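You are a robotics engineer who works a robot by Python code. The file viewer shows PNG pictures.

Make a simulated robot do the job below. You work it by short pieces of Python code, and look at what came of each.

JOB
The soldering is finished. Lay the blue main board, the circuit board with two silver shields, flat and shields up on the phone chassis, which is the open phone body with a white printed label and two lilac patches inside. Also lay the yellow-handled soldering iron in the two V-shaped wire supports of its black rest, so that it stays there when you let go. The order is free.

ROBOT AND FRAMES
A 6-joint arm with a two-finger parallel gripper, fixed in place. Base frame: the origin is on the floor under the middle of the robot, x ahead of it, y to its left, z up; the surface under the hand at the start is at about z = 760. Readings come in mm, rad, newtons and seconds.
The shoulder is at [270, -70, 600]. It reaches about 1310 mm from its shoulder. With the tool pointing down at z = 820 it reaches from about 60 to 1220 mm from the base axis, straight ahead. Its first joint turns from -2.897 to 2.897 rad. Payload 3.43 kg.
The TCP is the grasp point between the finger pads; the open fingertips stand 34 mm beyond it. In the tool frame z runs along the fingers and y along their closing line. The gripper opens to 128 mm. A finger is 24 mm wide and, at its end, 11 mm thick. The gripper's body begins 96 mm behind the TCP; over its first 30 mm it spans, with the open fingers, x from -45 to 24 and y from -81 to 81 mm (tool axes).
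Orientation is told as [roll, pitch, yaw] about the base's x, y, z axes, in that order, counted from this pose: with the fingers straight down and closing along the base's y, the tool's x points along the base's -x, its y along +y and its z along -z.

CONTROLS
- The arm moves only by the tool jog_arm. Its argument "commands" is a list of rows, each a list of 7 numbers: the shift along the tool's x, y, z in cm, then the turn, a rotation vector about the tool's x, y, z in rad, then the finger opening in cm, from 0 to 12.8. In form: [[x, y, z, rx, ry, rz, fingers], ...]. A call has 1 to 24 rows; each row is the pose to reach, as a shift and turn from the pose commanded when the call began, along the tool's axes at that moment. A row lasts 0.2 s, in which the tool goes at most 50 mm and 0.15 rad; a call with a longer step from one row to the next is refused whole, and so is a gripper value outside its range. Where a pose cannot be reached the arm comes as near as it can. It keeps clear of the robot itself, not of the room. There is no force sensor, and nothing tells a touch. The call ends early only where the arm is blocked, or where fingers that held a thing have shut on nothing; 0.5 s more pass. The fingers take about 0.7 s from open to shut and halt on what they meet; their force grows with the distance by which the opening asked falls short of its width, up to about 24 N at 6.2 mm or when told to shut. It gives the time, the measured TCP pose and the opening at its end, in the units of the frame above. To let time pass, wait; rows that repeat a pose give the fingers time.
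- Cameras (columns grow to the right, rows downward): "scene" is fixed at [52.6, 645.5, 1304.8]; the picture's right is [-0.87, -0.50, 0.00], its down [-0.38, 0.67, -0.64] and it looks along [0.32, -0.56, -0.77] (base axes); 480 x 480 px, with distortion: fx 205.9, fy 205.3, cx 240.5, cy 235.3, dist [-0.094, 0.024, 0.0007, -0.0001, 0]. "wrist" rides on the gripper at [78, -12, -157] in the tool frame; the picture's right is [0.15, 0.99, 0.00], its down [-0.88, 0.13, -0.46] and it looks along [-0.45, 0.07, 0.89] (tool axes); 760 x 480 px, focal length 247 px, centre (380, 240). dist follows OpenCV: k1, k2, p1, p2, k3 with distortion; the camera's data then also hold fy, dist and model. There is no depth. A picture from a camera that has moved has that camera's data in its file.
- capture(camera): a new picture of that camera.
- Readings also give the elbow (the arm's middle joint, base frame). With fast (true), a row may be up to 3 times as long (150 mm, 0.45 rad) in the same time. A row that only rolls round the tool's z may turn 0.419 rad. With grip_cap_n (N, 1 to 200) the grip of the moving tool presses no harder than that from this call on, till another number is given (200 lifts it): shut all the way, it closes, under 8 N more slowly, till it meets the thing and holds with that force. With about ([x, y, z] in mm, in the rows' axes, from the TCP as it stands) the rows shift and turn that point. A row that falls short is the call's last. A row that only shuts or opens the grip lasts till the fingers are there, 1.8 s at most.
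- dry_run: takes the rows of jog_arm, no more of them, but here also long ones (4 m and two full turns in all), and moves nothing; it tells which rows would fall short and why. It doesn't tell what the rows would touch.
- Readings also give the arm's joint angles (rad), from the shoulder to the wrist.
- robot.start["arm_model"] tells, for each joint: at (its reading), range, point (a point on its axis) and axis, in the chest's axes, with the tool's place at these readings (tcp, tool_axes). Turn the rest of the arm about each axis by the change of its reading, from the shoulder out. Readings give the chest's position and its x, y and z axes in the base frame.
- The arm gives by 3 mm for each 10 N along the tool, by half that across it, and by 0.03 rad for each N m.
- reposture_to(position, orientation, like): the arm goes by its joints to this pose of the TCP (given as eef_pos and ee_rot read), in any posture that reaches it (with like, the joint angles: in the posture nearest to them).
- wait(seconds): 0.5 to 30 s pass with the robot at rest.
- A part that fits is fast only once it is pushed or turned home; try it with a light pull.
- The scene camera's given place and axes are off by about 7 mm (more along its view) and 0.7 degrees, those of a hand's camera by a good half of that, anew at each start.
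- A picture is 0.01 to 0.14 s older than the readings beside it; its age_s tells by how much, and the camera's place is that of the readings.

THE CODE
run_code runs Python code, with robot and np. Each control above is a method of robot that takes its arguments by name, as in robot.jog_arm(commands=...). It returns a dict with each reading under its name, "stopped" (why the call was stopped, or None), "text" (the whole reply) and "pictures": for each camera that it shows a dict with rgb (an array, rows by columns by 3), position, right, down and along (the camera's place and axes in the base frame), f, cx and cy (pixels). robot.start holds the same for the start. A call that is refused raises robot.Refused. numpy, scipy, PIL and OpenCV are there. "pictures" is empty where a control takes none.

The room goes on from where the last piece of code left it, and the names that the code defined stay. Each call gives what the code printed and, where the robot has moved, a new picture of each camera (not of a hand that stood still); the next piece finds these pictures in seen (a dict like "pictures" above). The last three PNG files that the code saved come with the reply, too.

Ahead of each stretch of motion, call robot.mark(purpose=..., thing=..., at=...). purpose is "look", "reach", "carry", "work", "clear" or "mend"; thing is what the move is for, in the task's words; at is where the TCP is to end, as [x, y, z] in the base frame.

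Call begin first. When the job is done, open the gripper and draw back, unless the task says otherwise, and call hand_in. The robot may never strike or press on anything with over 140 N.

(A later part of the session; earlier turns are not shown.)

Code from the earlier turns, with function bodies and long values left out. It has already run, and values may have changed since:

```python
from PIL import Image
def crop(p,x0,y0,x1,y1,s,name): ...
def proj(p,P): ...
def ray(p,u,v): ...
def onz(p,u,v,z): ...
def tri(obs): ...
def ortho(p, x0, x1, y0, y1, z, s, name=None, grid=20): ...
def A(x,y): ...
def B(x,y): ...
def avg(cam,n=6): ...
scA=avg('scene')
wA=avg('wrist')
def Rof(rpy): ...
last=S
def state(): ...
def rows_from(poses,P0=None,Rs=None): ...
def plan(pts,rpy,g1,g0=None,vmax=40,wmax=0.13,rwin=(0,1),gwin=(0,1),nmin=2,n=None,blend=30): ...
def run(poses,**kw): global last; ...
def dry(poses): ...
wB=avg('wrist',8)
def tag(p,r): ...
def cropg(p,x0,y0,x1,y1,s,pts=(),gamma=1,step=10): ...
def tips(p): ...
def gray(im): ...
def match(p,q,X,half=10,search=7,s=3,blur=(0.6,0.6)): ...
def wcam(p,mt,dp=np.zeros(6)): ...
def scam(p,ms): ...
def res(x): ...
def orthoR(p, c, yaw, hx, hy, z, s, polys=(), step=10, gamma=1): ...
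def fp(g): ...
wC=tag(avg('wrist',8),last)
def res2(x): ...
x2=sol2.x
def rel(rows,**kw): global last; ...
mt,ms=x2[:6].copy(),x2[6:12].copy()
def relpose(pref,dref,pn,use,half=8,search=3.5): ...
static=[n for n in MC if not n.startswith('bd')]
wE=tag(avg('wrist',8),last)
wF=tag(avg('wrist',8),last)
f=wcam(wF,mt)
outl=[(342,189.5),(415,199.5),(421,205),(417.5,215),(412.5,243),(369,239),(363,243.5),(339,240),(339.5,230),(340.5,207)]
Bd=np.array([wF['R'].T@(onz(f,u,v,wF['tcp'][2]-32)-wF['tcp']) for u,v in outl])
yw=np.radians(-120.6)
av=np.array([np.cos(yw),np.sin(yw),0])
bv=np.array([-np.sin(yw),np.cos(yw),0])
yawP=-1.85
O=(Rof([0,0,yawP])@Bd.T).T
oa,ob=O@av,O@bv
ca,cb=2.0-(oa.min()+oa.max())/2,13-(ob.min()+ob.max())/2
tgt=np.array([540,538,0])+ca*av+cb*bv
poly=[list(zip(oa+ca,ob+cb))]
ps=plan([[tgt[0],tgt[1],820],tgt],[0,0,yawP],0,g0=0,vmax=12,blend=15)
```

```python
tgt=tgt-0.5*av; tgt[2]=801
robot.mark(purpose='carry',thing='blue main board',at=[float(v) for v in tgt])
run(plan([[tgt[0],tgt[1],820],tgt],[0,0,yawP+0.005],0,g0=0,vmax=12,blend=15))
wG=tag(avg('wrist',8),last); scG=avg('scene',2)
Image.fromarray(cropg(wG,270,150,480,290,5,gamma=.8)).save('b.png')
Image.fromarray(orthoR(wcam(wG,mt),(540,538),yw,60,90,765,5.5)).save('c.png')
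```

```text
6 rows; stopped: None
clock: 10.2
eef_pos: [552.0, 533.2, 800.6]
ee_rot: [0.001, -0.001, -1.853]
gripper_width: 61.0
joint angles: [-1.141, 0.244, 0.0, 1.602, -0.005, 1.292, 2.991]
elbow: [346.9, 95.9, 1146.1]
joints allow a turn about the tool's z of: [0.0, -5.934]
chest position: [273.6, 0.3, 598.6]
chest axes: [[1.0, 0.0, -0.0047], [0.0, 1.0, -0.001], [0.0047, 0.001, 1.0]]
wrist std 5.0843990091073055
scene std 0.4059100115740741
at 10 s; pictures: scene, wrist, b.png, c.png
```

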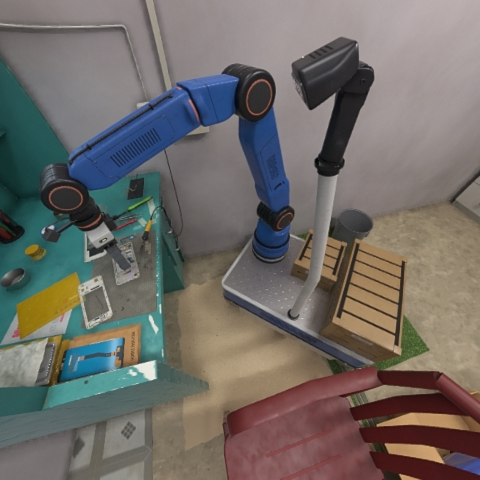

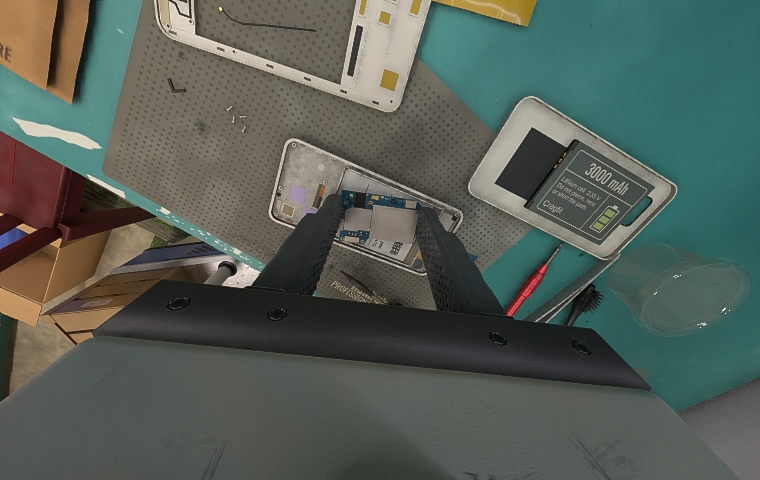

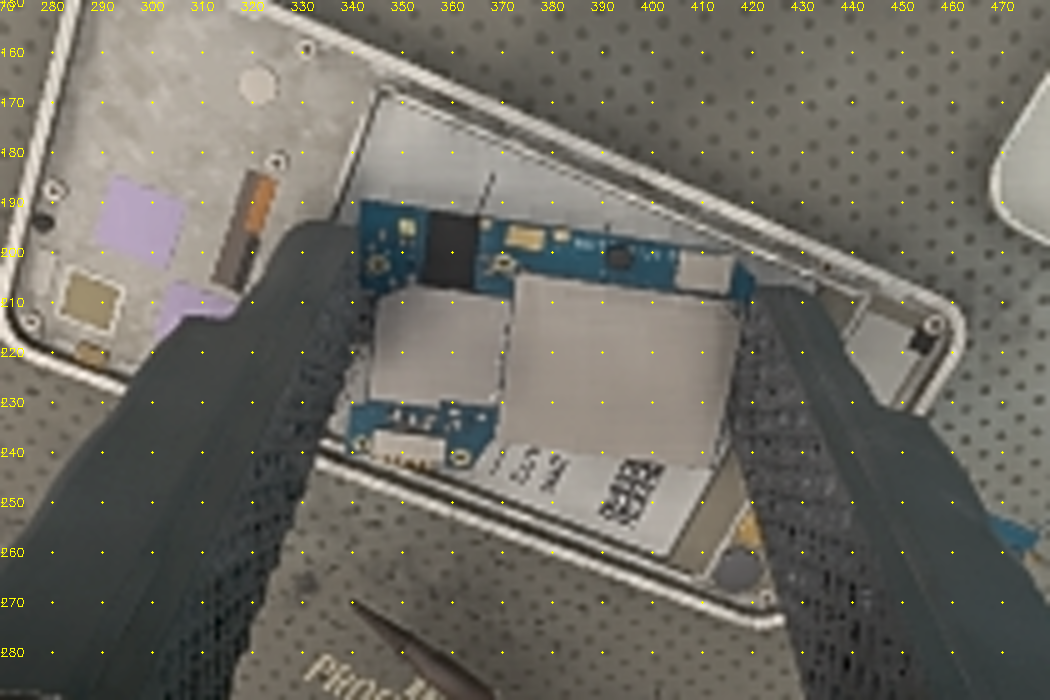

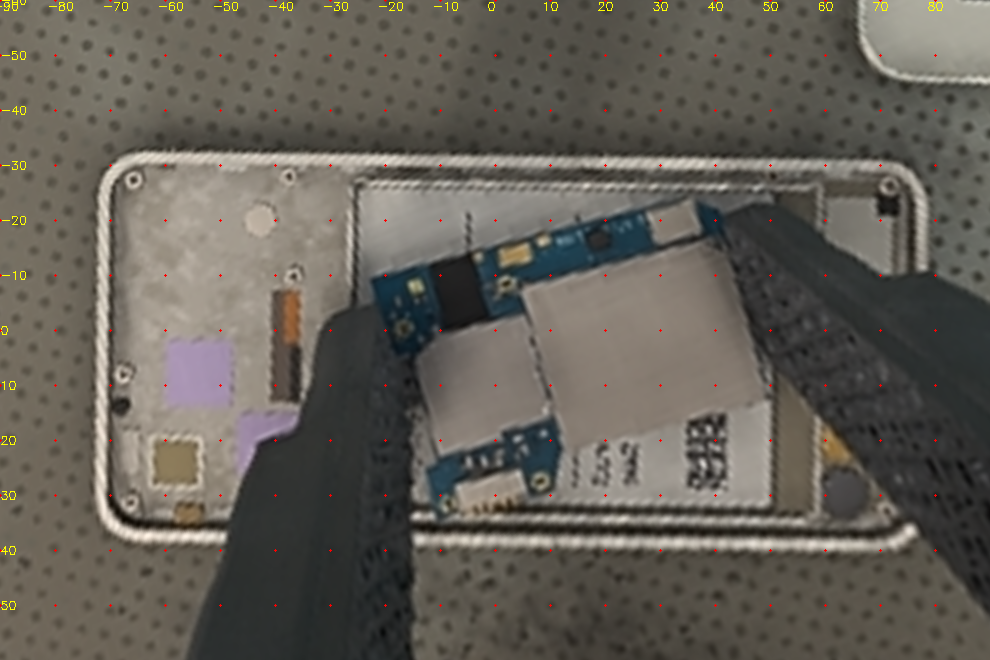

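```python
robot.mark(purpose='carry',thing='blue main board',at=[552,534,798.3])
rel([[0.07,0,0.23,0,0,0,0]])
wH=tag(avg('wrist',6),last)
robot.mark(purpose='clear',thing='blue main board',at=[552,534,798.3])
rel([[0,0,0,0,0,0,7.0]])
wI=tag(avg('wrist',6),last)
Image.fromarray(np.vstack([cropg(wH,270,160,480,280,5,gamma=.8),cropg(wI,270,160,480,280,5,gamma=.8)])).save('b.png')
s=scam(scA,ms)
for n,(u,v),z in [('tip',(139.8,254),765),('flange',(144.7,237.5),773),('y0',(146.5,231),772),('y1',(150.3,219.5),770),('p1',(127.2,199.3),762),('p2',(142.5,196),762),('p3',(143.6,177.3),762),('p4',(130,179.6),762)]: print(n,onz(s,u,v,z).round(1))
for T,yy in [((565,480,870),-100),((570,460,870),-95),((572,450,860),-90),((572,450,880),-90)]:
    q=wcam(dict(wI,tcp=np.array(T,float),R=Rof([0,0,np.radians(yy)])),mt)
    print(T,yy,proj(q,np.array([[780,272,780],[834,218,785],[838,171,762],[605,352,770],[552,534,765]])).round().tolist())
```

```text
stopped: None
clock: 10.6
eef_pos: [552.4, 533.5, 800.2]
ee_rot: [-0.001, -0.003, -1.851]
gripper_width: 61.0
joint angles: [-1.14, 0.246, 0.0, 1.6, -0.002, 1.293, 2.988]
elbow: [346.8, 93.9, 1141.3]
joints allow a turn about the tool's z of: [0.0, -5.934]
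chest position: [273.6, 0.2, 598.6]
chest axes: [[1.0, 0.0, -0.0046], [0.0, 1.0, -0.0008], [0.0046, 0.0008, 1.0]]
wrist std 3.3321600211119096
stopped: None
clock: 11.4
eef_pos: [552.5, 533.7, 800.2]
ee_rot: [-0.001, -0.003, -1.851]
gripper_width: 71.0
joint angles: [-1.14, 0.246, 0.0, 1.6, -0.003, 1.293, 2.988]
elbow: [345.1, 95.6, 1143.0]
joints allow a turn about the tool's z of: [0.0, -5.934]
chest position: [273.6, 0.2, 598.6]
chest axes: [[1.0, 0.0, -0.0046], [0.0, 1.0, -0.0008], [0.0046, 0.0008, 1.0]]
wrist std 5.196958987676797
tip [522.  485.8 765. ]
flange [552.7 431.2 773. ]
y0 [570.4 406.6 772. ]
y1 [602.5 358.2 770. ]
p1 [787.8 318.3 762. ]
p2 [745.  271.3 762. ]
p3 [847.4 172.5 762. ]
p4 [892.6 216.1 762. ]
(565, 480, 870) -100 [[538.0, 335.0], [567.0, 363.0], [551.0, 369.0], [413.0, 287.0], [365.0, 137.0]]
(570, 460, 870) -95 [[522.0, 334.0], [548.0, 364.0], [531.0, 371.0], [402.0, 277.0], [365.0, 112.0]]
(572, 450, 860) -90 [[511.0, 343.0], [533.0, 375.0], [516.0, 380.0], [395.0, 276.0], [371.0, 98.0]]
(572, 450, 880) -90 [[504.0, 332.0], [526.0, 363.0], [510.0, 369.0], [394.0, 267.0], [372.0, 99.0]]
at 11 s; pictures: scene, wrist, b.png
```

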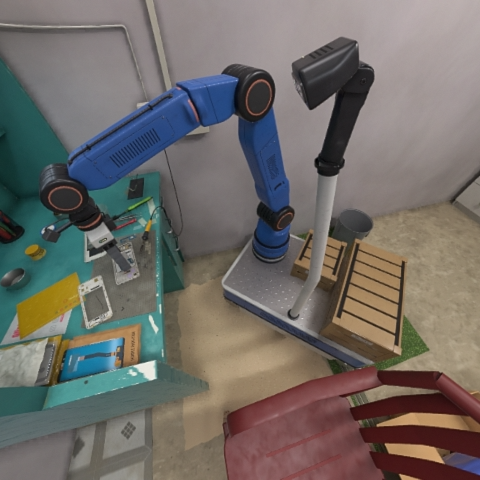

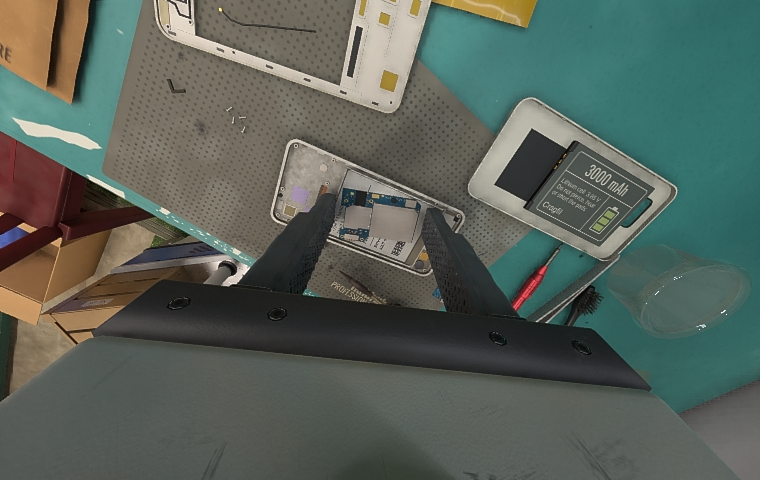

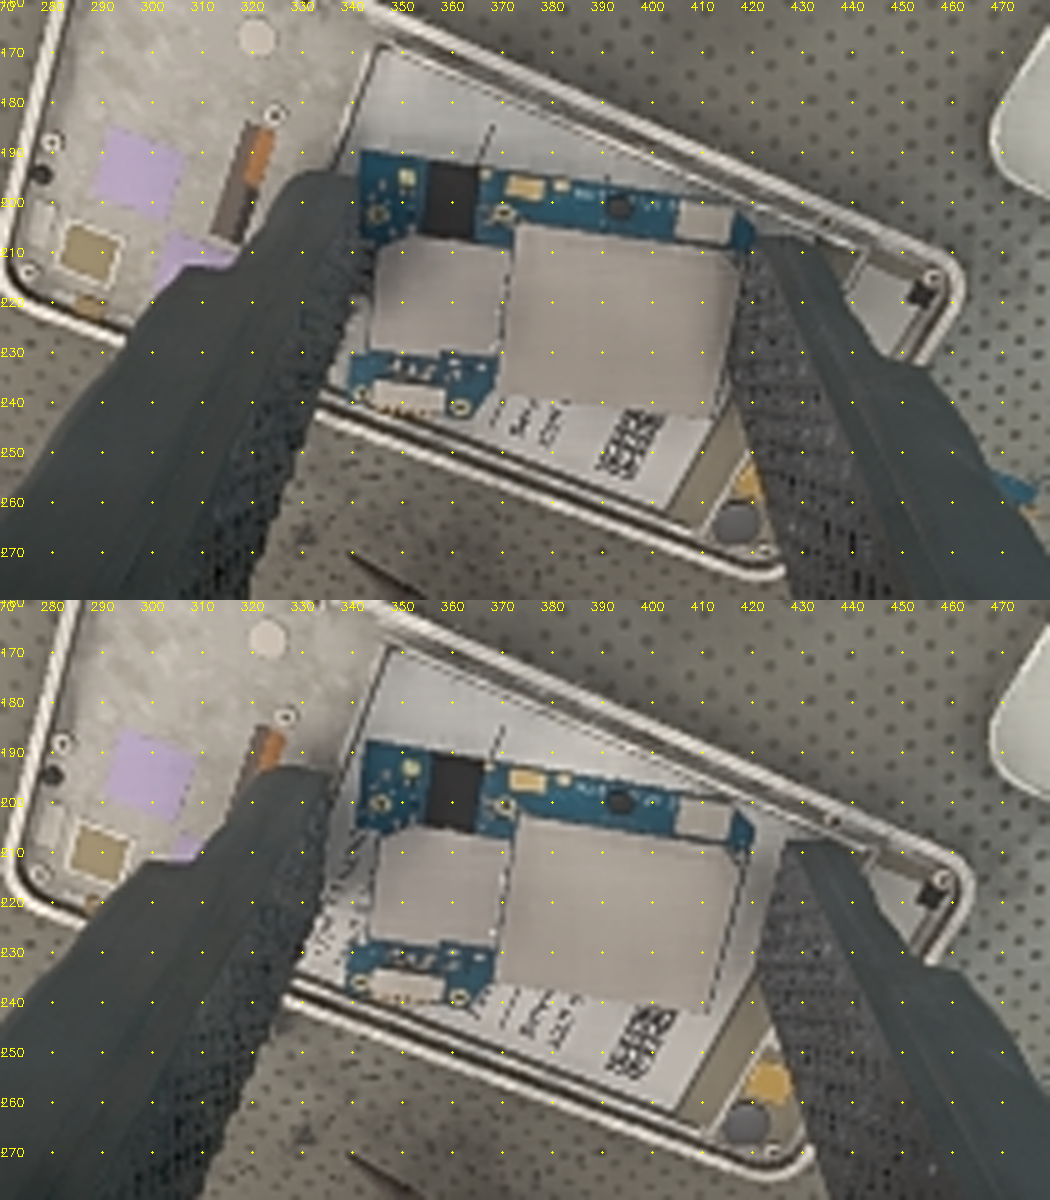

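```python
tgt=[572,404,845]
ps=plan([[552.5,533.7,856],[572,404,856],tgt],[0,0,np.radians(-57.5)],50,g0=70,vmax=30,wmax=0.14,rwin=(0.12,1),gwin=(0.3,0.8),blend=35)
dry(ps)
robot.mark(purpose='reach',thing='yellow-handled soldering iron',at=tgt)
run(ps)
wJ=tag(avg('wrist',8),last); scJ=avg('scene',2)
Image.fromarray(cropg(wJ,290,60,470,300,4,gamma=.8,step=20)).save('b.png')
Image.fromarray(orthoR(wcam(wJ,mt),(572,404),np.radians(-57.5),120,70,771,4.5,fp(50),gamma=.7)).save('c.png')
```

```text
every row is in reach
10 rows; stopped: None
clock: 13.9
eef_pos: [572.6, 405.4, 844.4]
ee_rot: [-0.004, 0.002, -0.999]
gripper_width: 50.0
joint angles: [-1.007, 0.054, 0.0, 1.754, 0.002, 1.332, 2.007]
elbow: [308.9, -5.8, 1168.3]
joints allow a turn about the tool's z of: [0.873, -4.887]
chest position: [273.6, 0.0, 598.6]
chest axes: [[1.0, -0.0001, -0.0047], [0.0001, 1.0, -0.0006], [0.0047, 0.0006, 1.0]]
wrist std 3.2257849147506215
scene std 0.40706886574074075
at 14 s; pictures: scene, wrist, b.png, c.png
```

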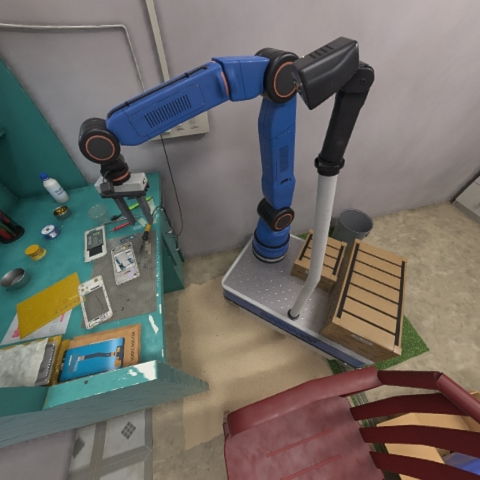

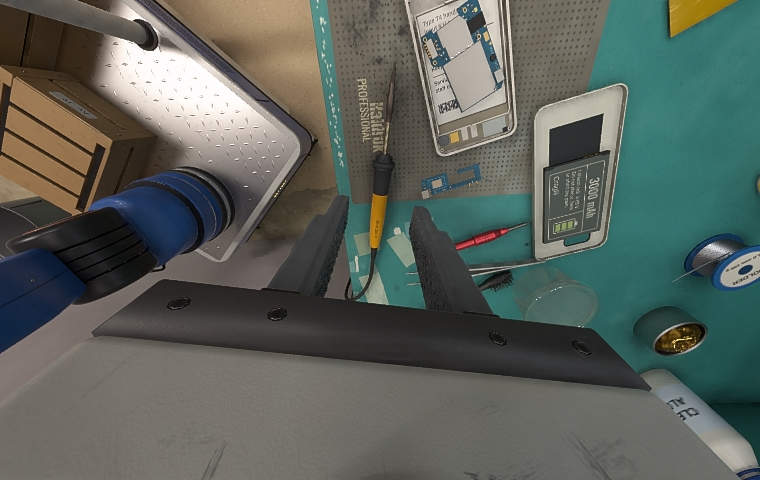

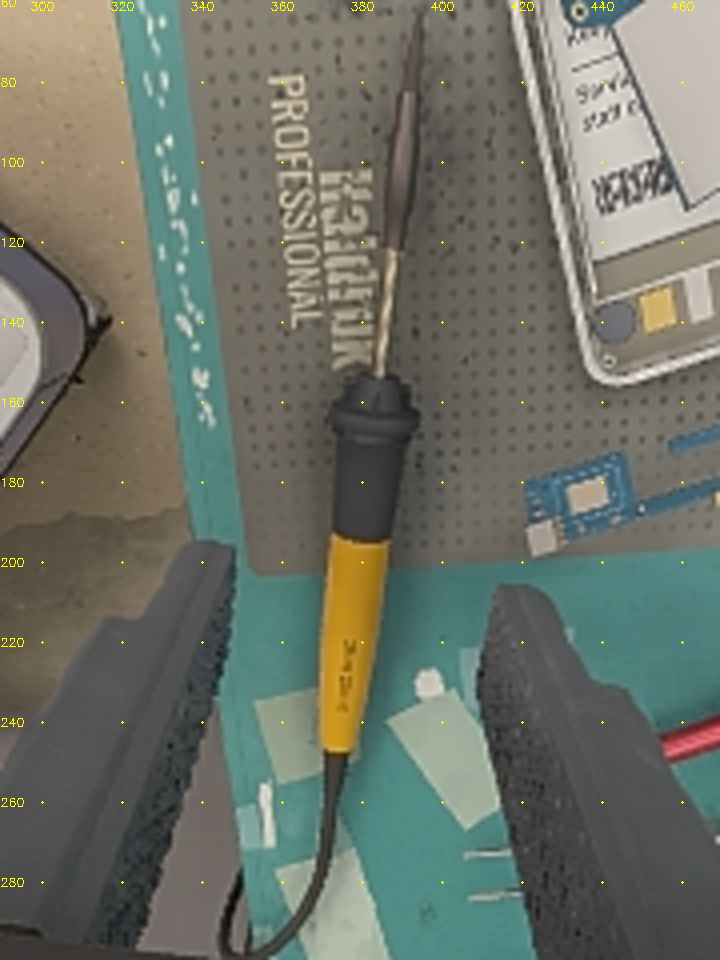

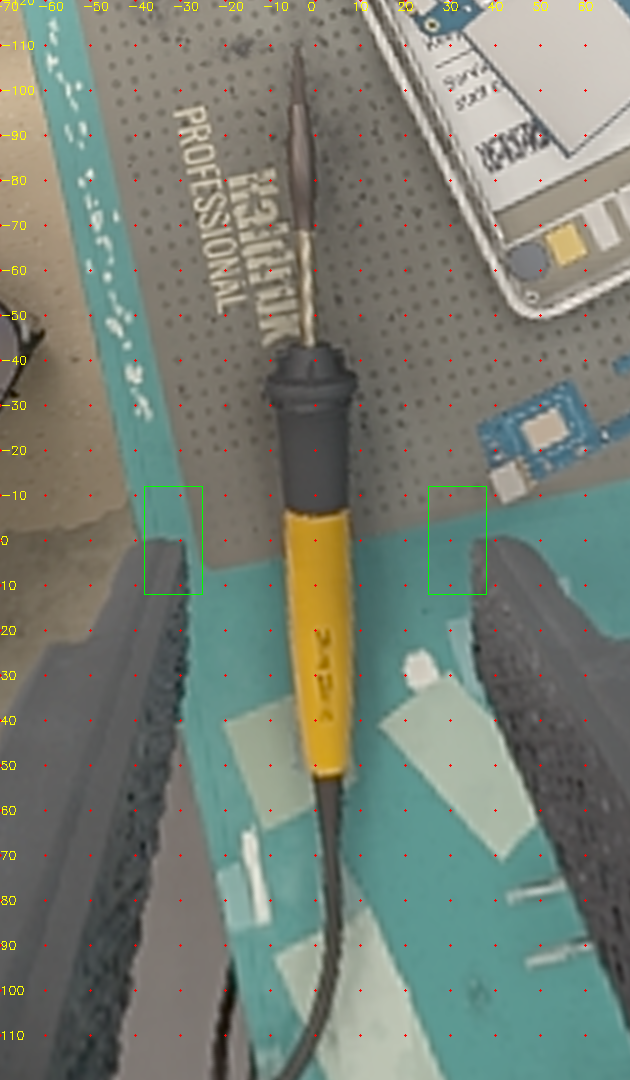

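```python
j=wcam(wJ,mt); s=scam(scA,ms)
print('tip',tri([(j,394.8,63),(wcam(wF,mt),363.5,251),(wcam(wG,mt),340,269.5)]))
print('y0',tri([(j,379.3,194.5),(s,146.5,231)]))
print('y1',tri([(j,374,247),(s,150.3,219.5)]))
print('flange',tri([(j,383,163),(s,144.7,237.5),(wcam(wF,mt),410,290)]))
def onplane(p,u,v,n,c):
    d=ray(p,u,v); n=np.array(n,float); return p['position']+d*(c-n@p['position'])/(n@d)
print('corner',onz(s,159.3,171.3,761),onz(s,90,183,761))
for n,uv in [('sock1',(148,140)),('sock2',(209,132)),('plug',(158,126)),('cordlow',(179,236))]: print(n,onplane(s,*uv,[1,-1,0],680).round())
Image.fromarray(cropg(scA,118,168,153,205,26,gamma=.6,step=5)).save('a.png')
Image.fromarray(cropg(scJ,60,90,220,290,5,gamma=.8,step=20)).save('b.png')
Image.fromarray(cropg(wJ,400,0,530,165,6,step=200)).save('c.png')
```

```text
tip (array([511.581 , 492.9648, 779.3795]), [array([1. , 1.7]), array([-0.6,  0.1]), array([-0.7, -0.1])])
y0 (array([567.8297, 408.8057, 774.7351]), [array([-0.9,  0.6]), array([-0.2,  0.2])])
y1 (array([602.6705, 359.7639, 769.4647]), [array([-1.1,  1.1]), array([-0.3,  0.3])])
flange (array([553.2621, 432.225 , 771.9805]), [array([0.3, 1.8]), array([-0.2,  0.3]), array([-1.1,  0.4])])
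corner [817.5957  99.718  761.    ] [1052.9921  325.8472  761.    ]
sock1 [798. 118. 929.]
sock2 [617. -63. 926.]
plug [759.  79. 978.]
cordlow [807. 127. 306.]
at 14 s; pictures: a.png, b.png, c.png
```

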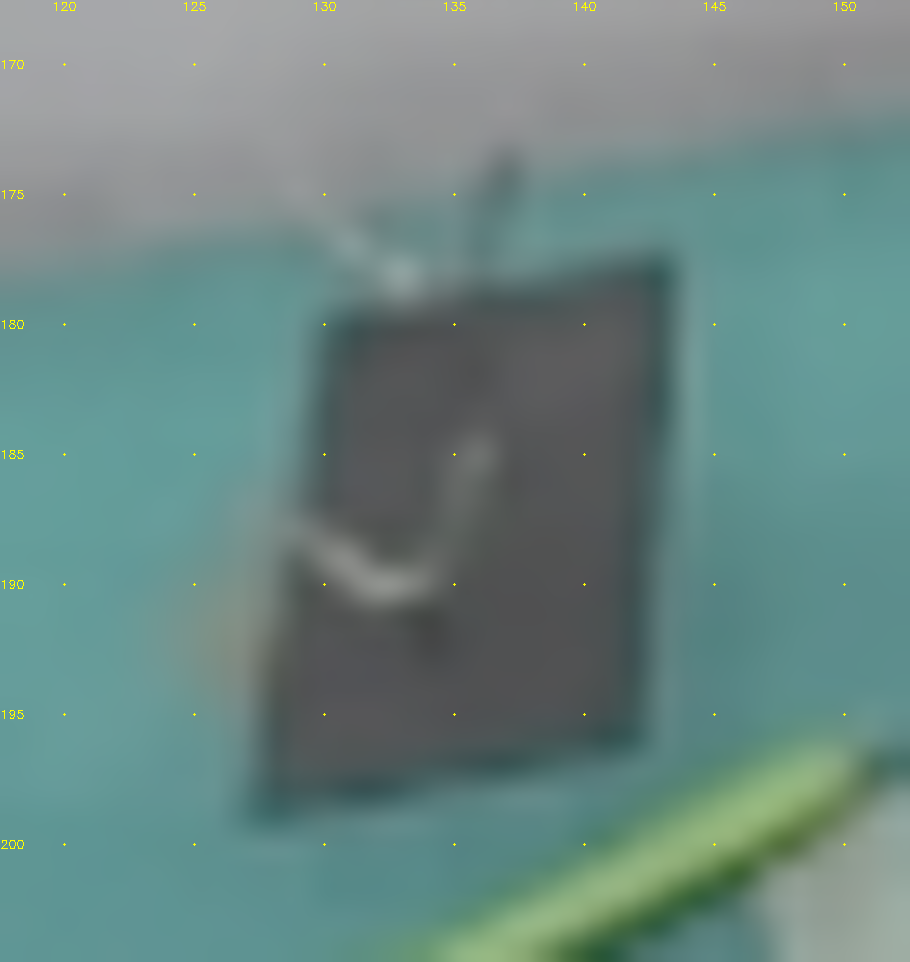

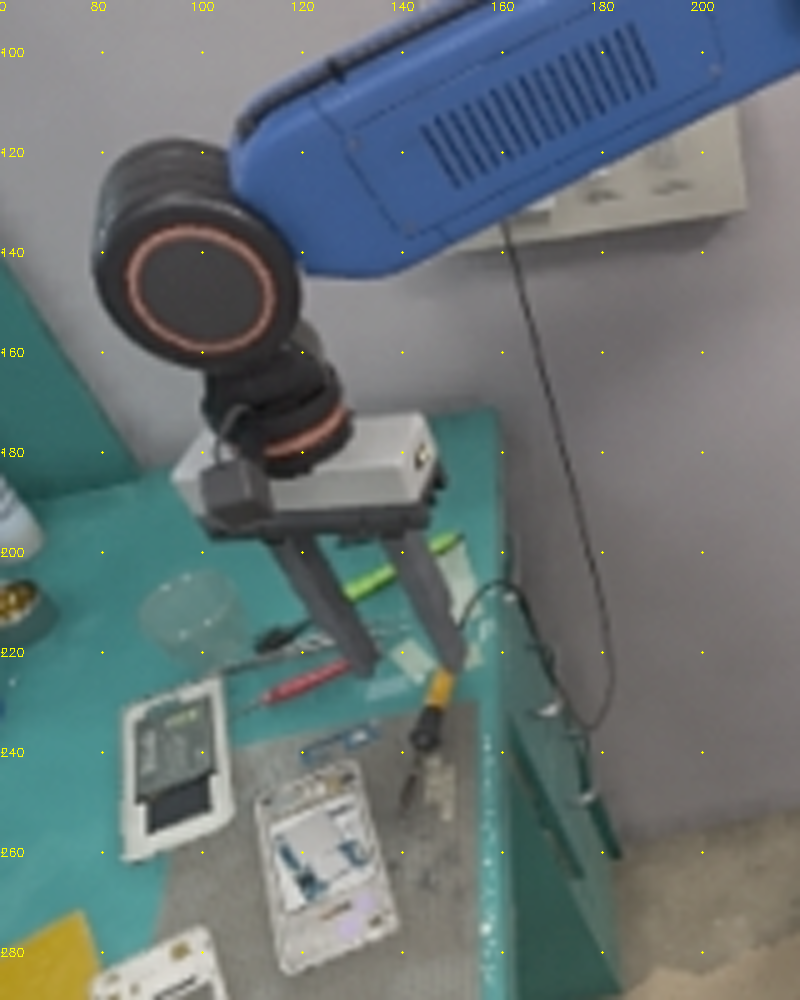

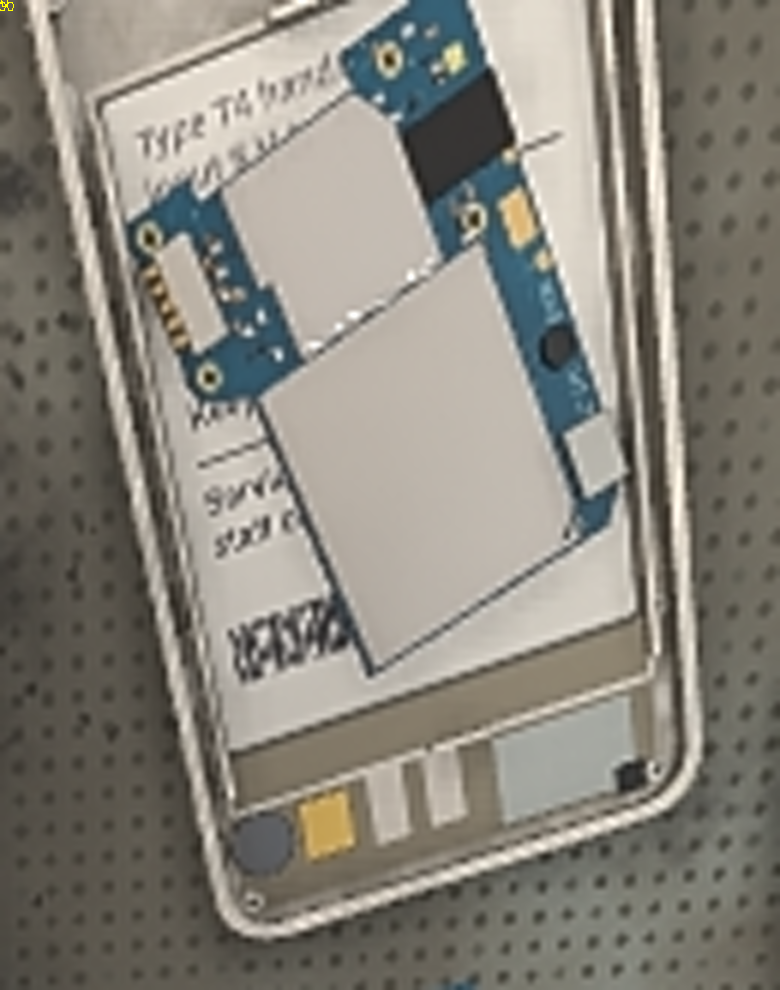

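```python
tgt=[568,411,797.8]
robot.mark(purpose='reach',thing='yellow-handled soldering iron',at=tgt)
ps=plan([tgt],[0,0,np.radians(-55)],34,n=4)
ps.append((ps[-1][0],ps[-1][1],0))
run(ps,grip_cap_n=200)
wK=tag(avg('wrist',8),last); scK=avg('scene',2)
Image.fromarray(cropg(wK,290,40,470,310,4,gamma=.8,step=20)).save('b.png')
Image.fromarray(orthoR(wcam(wK,mt),wK['tcp'],last['ee_rot'][2],120,70,771,4.5,fp(14),gamma=.7)).save('c.png')
```

```text
5 rows; stopped: None
clock: 15.5
eef_pos: [567.7, 411.8, 797.1]
ee_rot: [0.007, -0.006, -0.957]
gripper_width: 13.6
joint angles: [-1.026, 0.072, 0.0, 1.831, -0.012, 1.232, 1.986]
elbow: [312.9, 3.6, 1166.5]
joints allow a turn about the tool's z of: [1.047, -4.887]
chest position: [273.6, 0.1, 598.6]
chest axes: [[1.0, 0.0, -0.0047], [0.0, 1.0, -0.0006], [0.0047, 0.0006, 1.0]]
wrist std 3.3017650083780636
scene std 0.40655381944444446
at 16 s; pictures: scene, wrist, b.png, c.png
```

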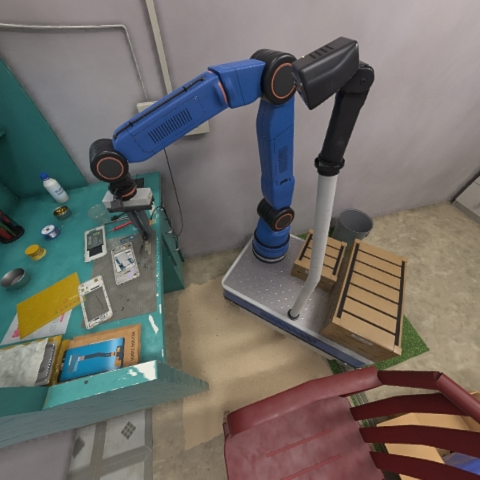

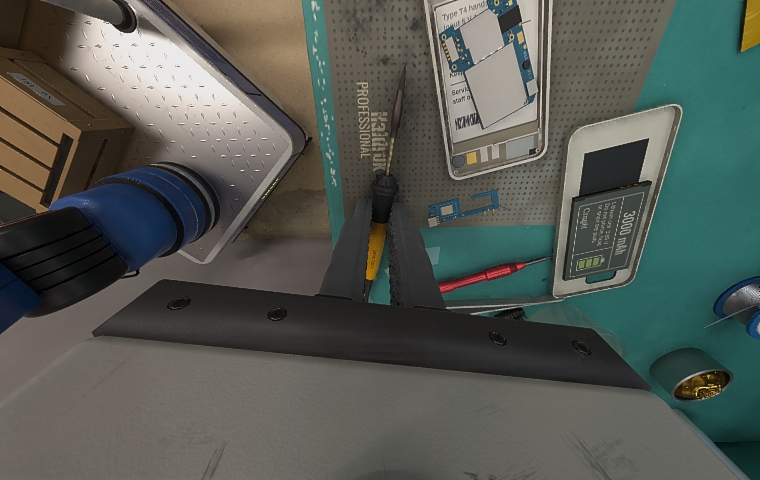

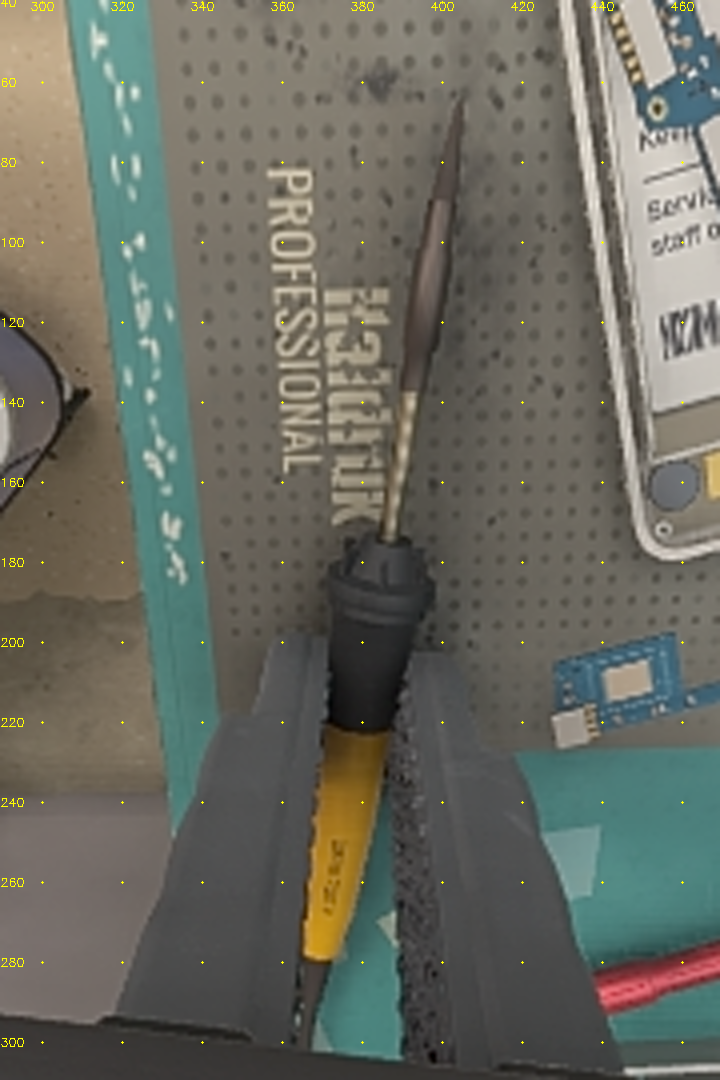

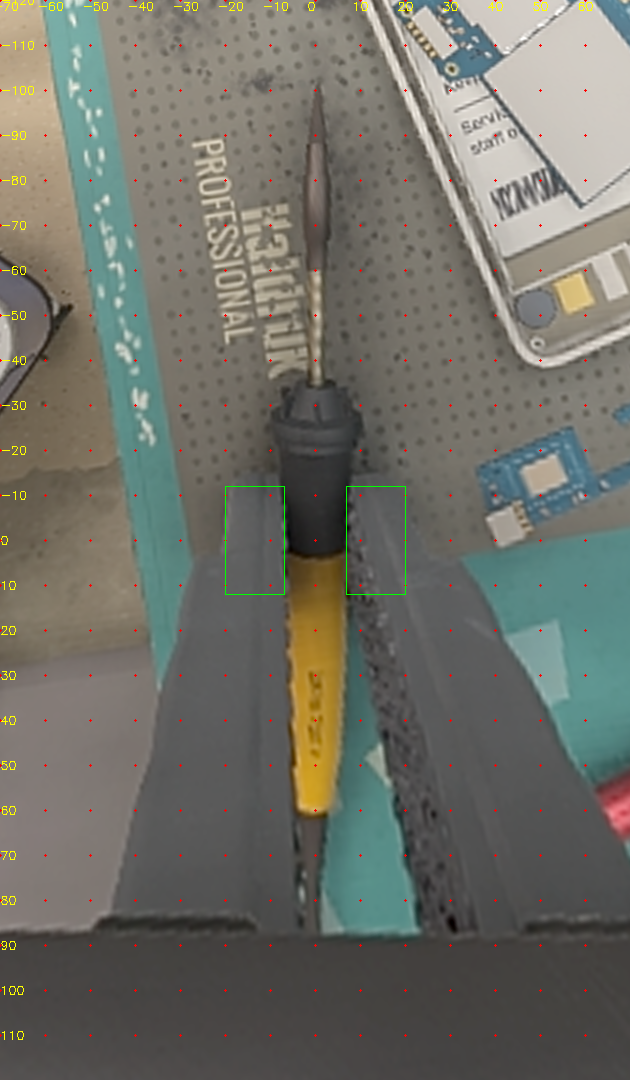

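```python
tgt=[742,224,885]; rpy=[0,np.radians(-12),np.radians(-45)]
q=wcam(dict(wK,tcp=np.array(tgt,float),R=Rof(rpy)),mt)
print(proj(q,np.array([[783,276,782],[836,222,790],[823,209,812],[842,175,764]])).round())
ps=plan([[567,411,890],tgt],rpy,0,g0=0,vmax=26,rwin=(0.15,0.95),blend=60); dry(ps)
robot.mark(purpose='carry',thing='yellow-handled soldering iron',at=tgt)
run(ps)
wL=tag(avg('wrist',10),last); scL=avg('scene',2)
Image.fromarray(cropg(wL,290,40,520,310,4,gamma=.8,step=20)).save('b.png')
Image.fromarray(cropg(scL,80,110,200,270,6,gamma=.8,step=20)).save('c.png')
```

```text
[[448. 174.]
 [428. 236.]
 [414. 246.]
 [398. 242.]]
every row is in reach
18 rows; stopped: None
clock: 19.4
eef_pos: [742.8, 221.7, 885.4]
ee_rot: [-0.007, -0.206, -0.789]
gripper_width: 13.6
joint angles: [-0.651, 0.019, 0.0, 1.719, -0.209, 1.384, 1.477]
elbow: [314.9, -36.0, 1168.8]
joints allow a turn about the tool's z of: [1.396, -4.363]
chest position: [273.1, -0.4, 597.8]
chest axes: [[1.0, 0.0, -0.0048], [0.0, 1.0, -0.0003], [0.0048, 0.0003, 1.0]]
wrist std 5.752026325941371
scene std 0.4068995949074074
at 20 s; pictures: scene, wrist, b.png, c.png
```

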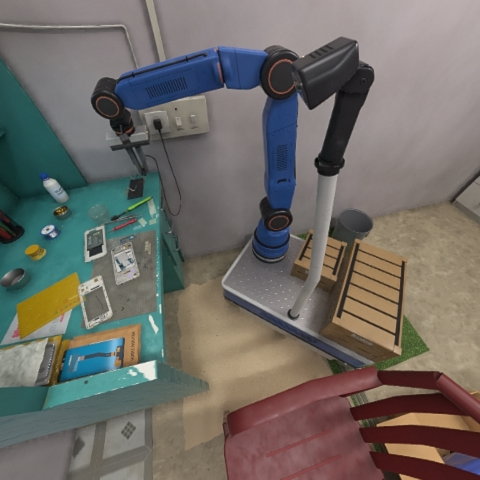

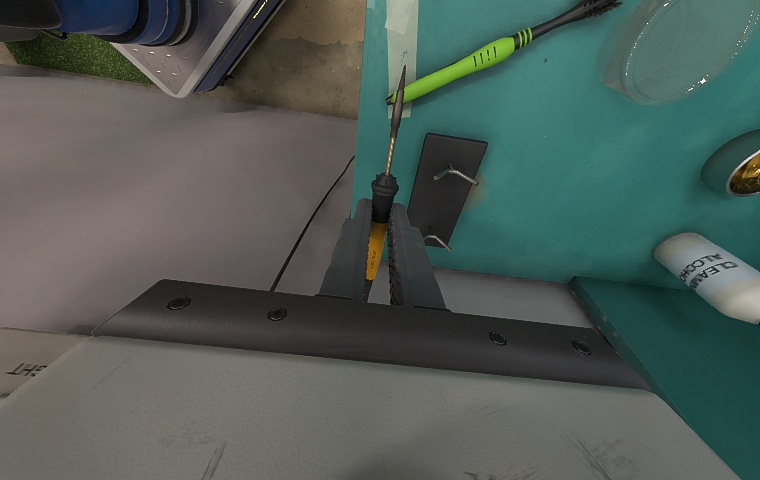

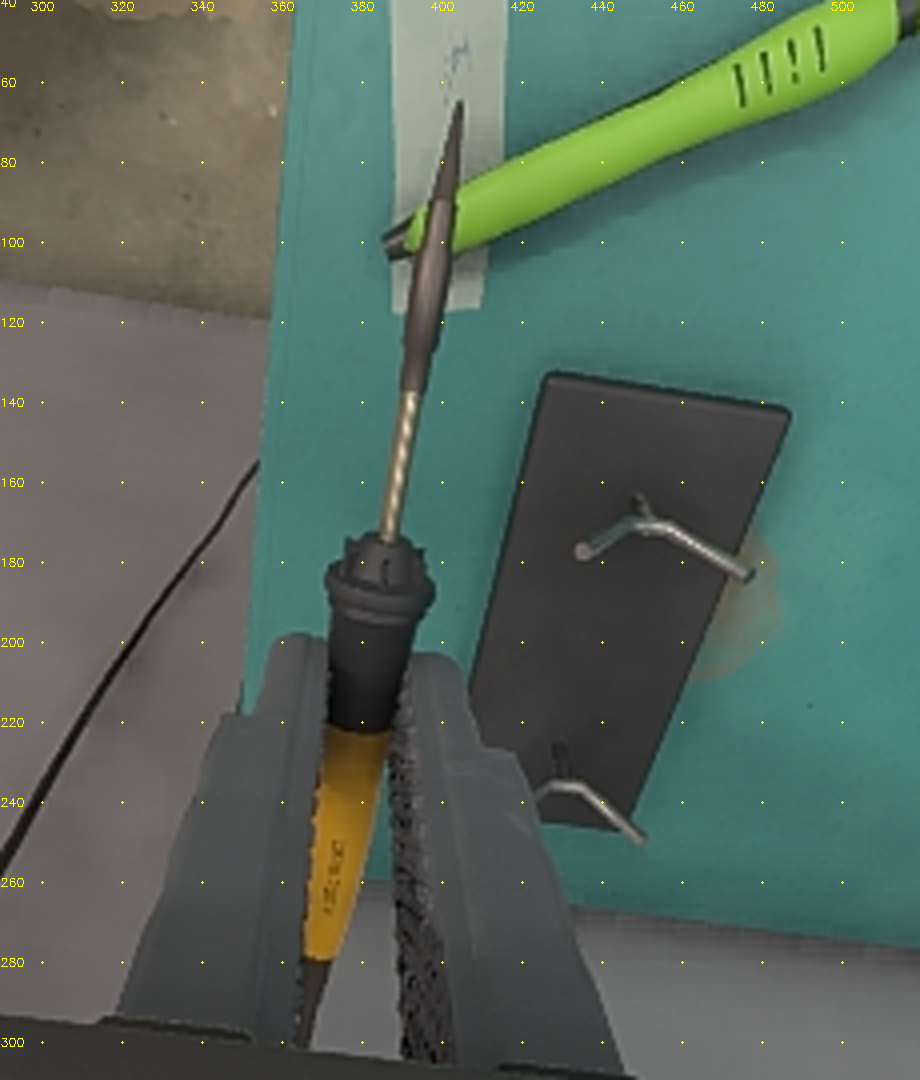

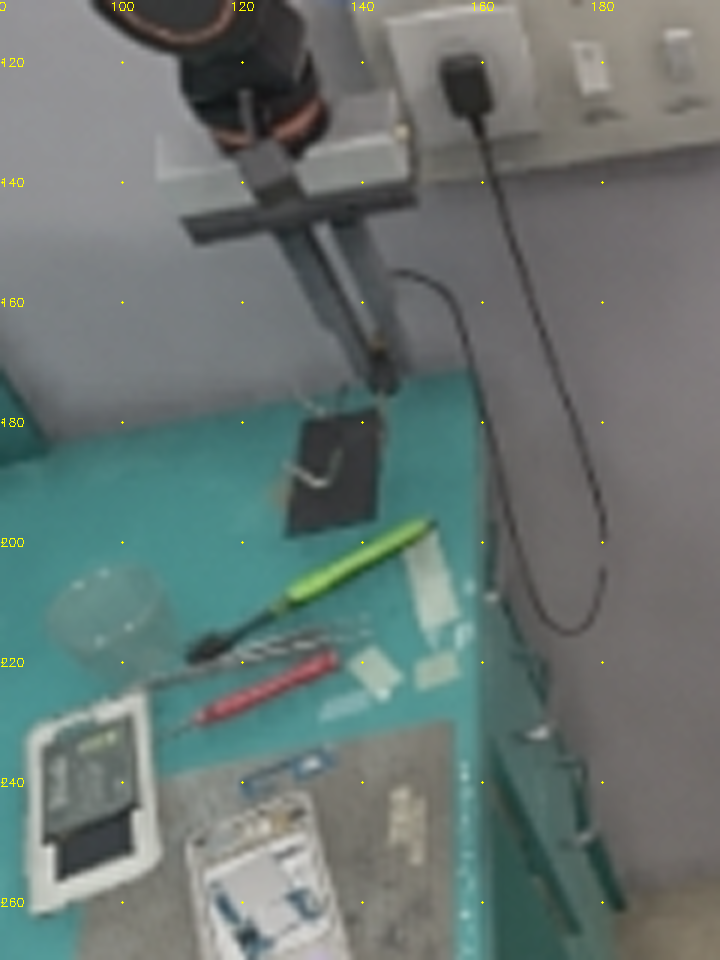

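```python
Image.fromarray(cropg(wL,400,125,495,260,8,gamma=.55,step=10)).save('a.png')
l=wcam(wL,mt); s=scam(scA,ms)
a45=np.array([1,-1,0])/2**.5; b45=np.array([1,1,0])/2**.5
def ab(P): return np.array([P@a45,P@b45,P[2]]).round(1)
for n,w_,s_ in [('plateNL',(425.5,133.5),(142.3,196)),('plateNR',(487,143),(127.3,199)),('plateFR',(445,246.7),(130,179.6)),('foot1',(449,164.5),(134.3,192.3)),('v1',(452,170.3),(133,190)),('v1L',(435.3,177.3),(136,184.7)),('v1R',(477,183.3),(127.3,186.7)),('foot2',(429,226.5),(136,182.3)),('v2',(431,235.8),(134,178.5)),('v2R',(450.5,249.5),(128.5,174.5)),('brush',(386,100.5),(152,197))]:
    X,e=tri([(l,*w_),(s,*s_)]); print(n,X.round(1),ab(X),e, 'on764',ab(onz(l,*w_,764)))
print(ab(wL['tcp']))
```

```text
plateNL [741.2 274.2 765.6] [330.3 718.  765.6] [array([-0.,  0.]), array([-0., -0.])] on764 [330.7 718.3 764. ]
plateNR [785.7 318.6 764.7] [330.3 780.8 764.7] [array([-0.3, -0.1]), array([-0.1, -0. ])] on764 [330.4 781.5 764. ]
plateFR [880.  222.1 769.9] [465.2 779.4 769.9] [array([0.2, 0. ]), array([ 0.1, -0. ])] on764 [469.9 781.5 764. ]
foot1 [779.7 279.2 774.4] [353.9 748.7 774.4] [array([0.9, 0.1]), array([ 0.2, -0. ])] on764 [357.8 751.  764. ]
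v1 [781.3 279.2 786. ] [355.  749.9 786. ] [array([0.8, 0.1]), array([ 0.2, -0. ])] on764 [363.6 756.2 764. ]
v1L [766.9 264.7 808.5] [355.2 729.5 808.5] [array([0.5, 0. ]), array([ 0.1, -0. ])] on764 [374.2 740.7 764. ]
v1R [794.3 291.3 806.8] [355.7 767.7 806.8] [array([-1.6, -0.3]), array([-0.4, -0. ])] on764 [374.  788.4 764. ]
foot2 [840.8 221.1 767.4] [438.2 750.8 767.4] [array([0.4, 0. ]), array([ 0.1, -0. ])] on764 [440.6 751.4 764. ]
v2 [839.  222.6 789.6] [435.9 750.6 789.6] [array([0.9, 0.1]), array([ 0.3, -0. ])] on764 [454.8 757.9 764. ]
v2R [845.6 236.8 816.9] [430.5 765.4 816.9] [array([-0.7, -0.2]), array([-0.2, -0. ])] on764 [473.5 790.4 764. ]
brush [694.5 260.8 769.1] [306.7 675.5 769.1] [array([ 0.6, -0.1]), array([ 0.1, -0.1])] on764 [307.7 675.  764. ]
[368.5 682.  885.4]
at 20 s; pictures: a.png
```

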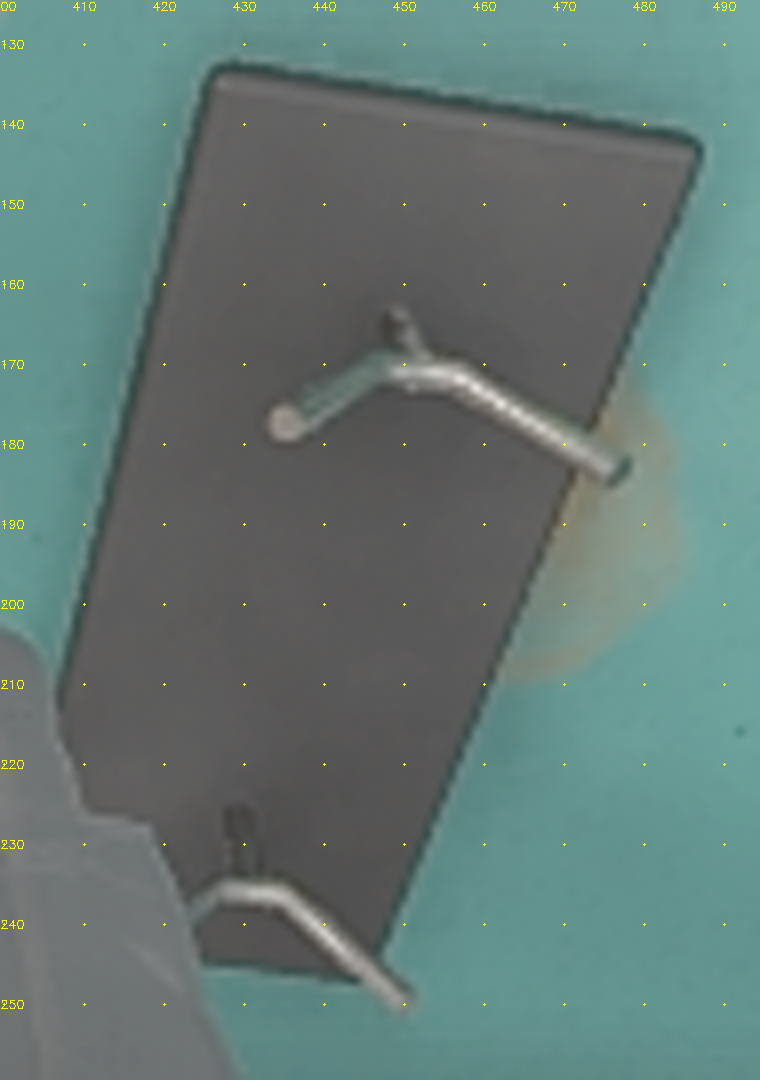

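```python
def fromab(a,b,z): return a*a45+b*b45+np.array([0,0,z])
rpy=[0,np.radians(-11),np.radians(-44.7)]
Rq=Rof(rpy); c1=np.array([39.5,0.3,24.0]); c2=np.array([-42,0,30.9])
seat=fromab(356,750,788)-Rq@c1; print(seat,ab(seat),ab(seat+Rq@c2))
tgt=seat+[0,0,20]
ps=plan([[tgt[0],tgt[1],882],tgt],rpy,0,g0=0,vmax=18,blend=30); dry(ps)
robot.mark(purpose='carry',thing='yellow-handled soldering iron',at=[float(v) for v in tgt])
run(ps)
wM=tag(avg('wrist',10),last); scM=avg('scene',2)
m_=wcam(wM,mt)
Image.fromarray(cropg(wM,310,110,460,310,5,proj(m_,np.array([fromab(356,750,784.5),fromab(437,750.6,788.5),fromab(355.5,730.5,808),fromab(355.5,769,808),fromab(437,731.5,812),fromab(437,769.5,812)])),gamma=.6,step=20)).save('b.png')
Image.fromarray(cropg(scM,100,140,190,230,10,gamma=.7,step=10)).save('c.png')
```

```text
[806.1548 254.3344 819.096 ] [390.2 749.9 819.1] [437.3 750.1 796.8]
every row is in reach
9 rows; stopped: None
clock: 21.9
eef_pos: [805.5, 256.4, 838.6]
ee_rot: [0.002, -0.196, -0.778]
gripper_width: 13.6
joint angles: [-0.627, 0.143, 0.0, 1.665, -0.202, 1.297, 1.454]
elbow: [373.7, 2.9, 1157.4]
joints allow a turn about the tool's z of: [1.571, -4.363]
chest position: [273.1, -0.3, 597.7]
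chest axes: [[1.0, 0.0, -0.0049], [0.0, 1.0, -0.0004], [0.0049, 0.0004, 1.0]]
wrist std 3.788162574391959
scene std 0.40734736689814816
at 22 s; pictures: scene, wrist, b.png, c.png
```

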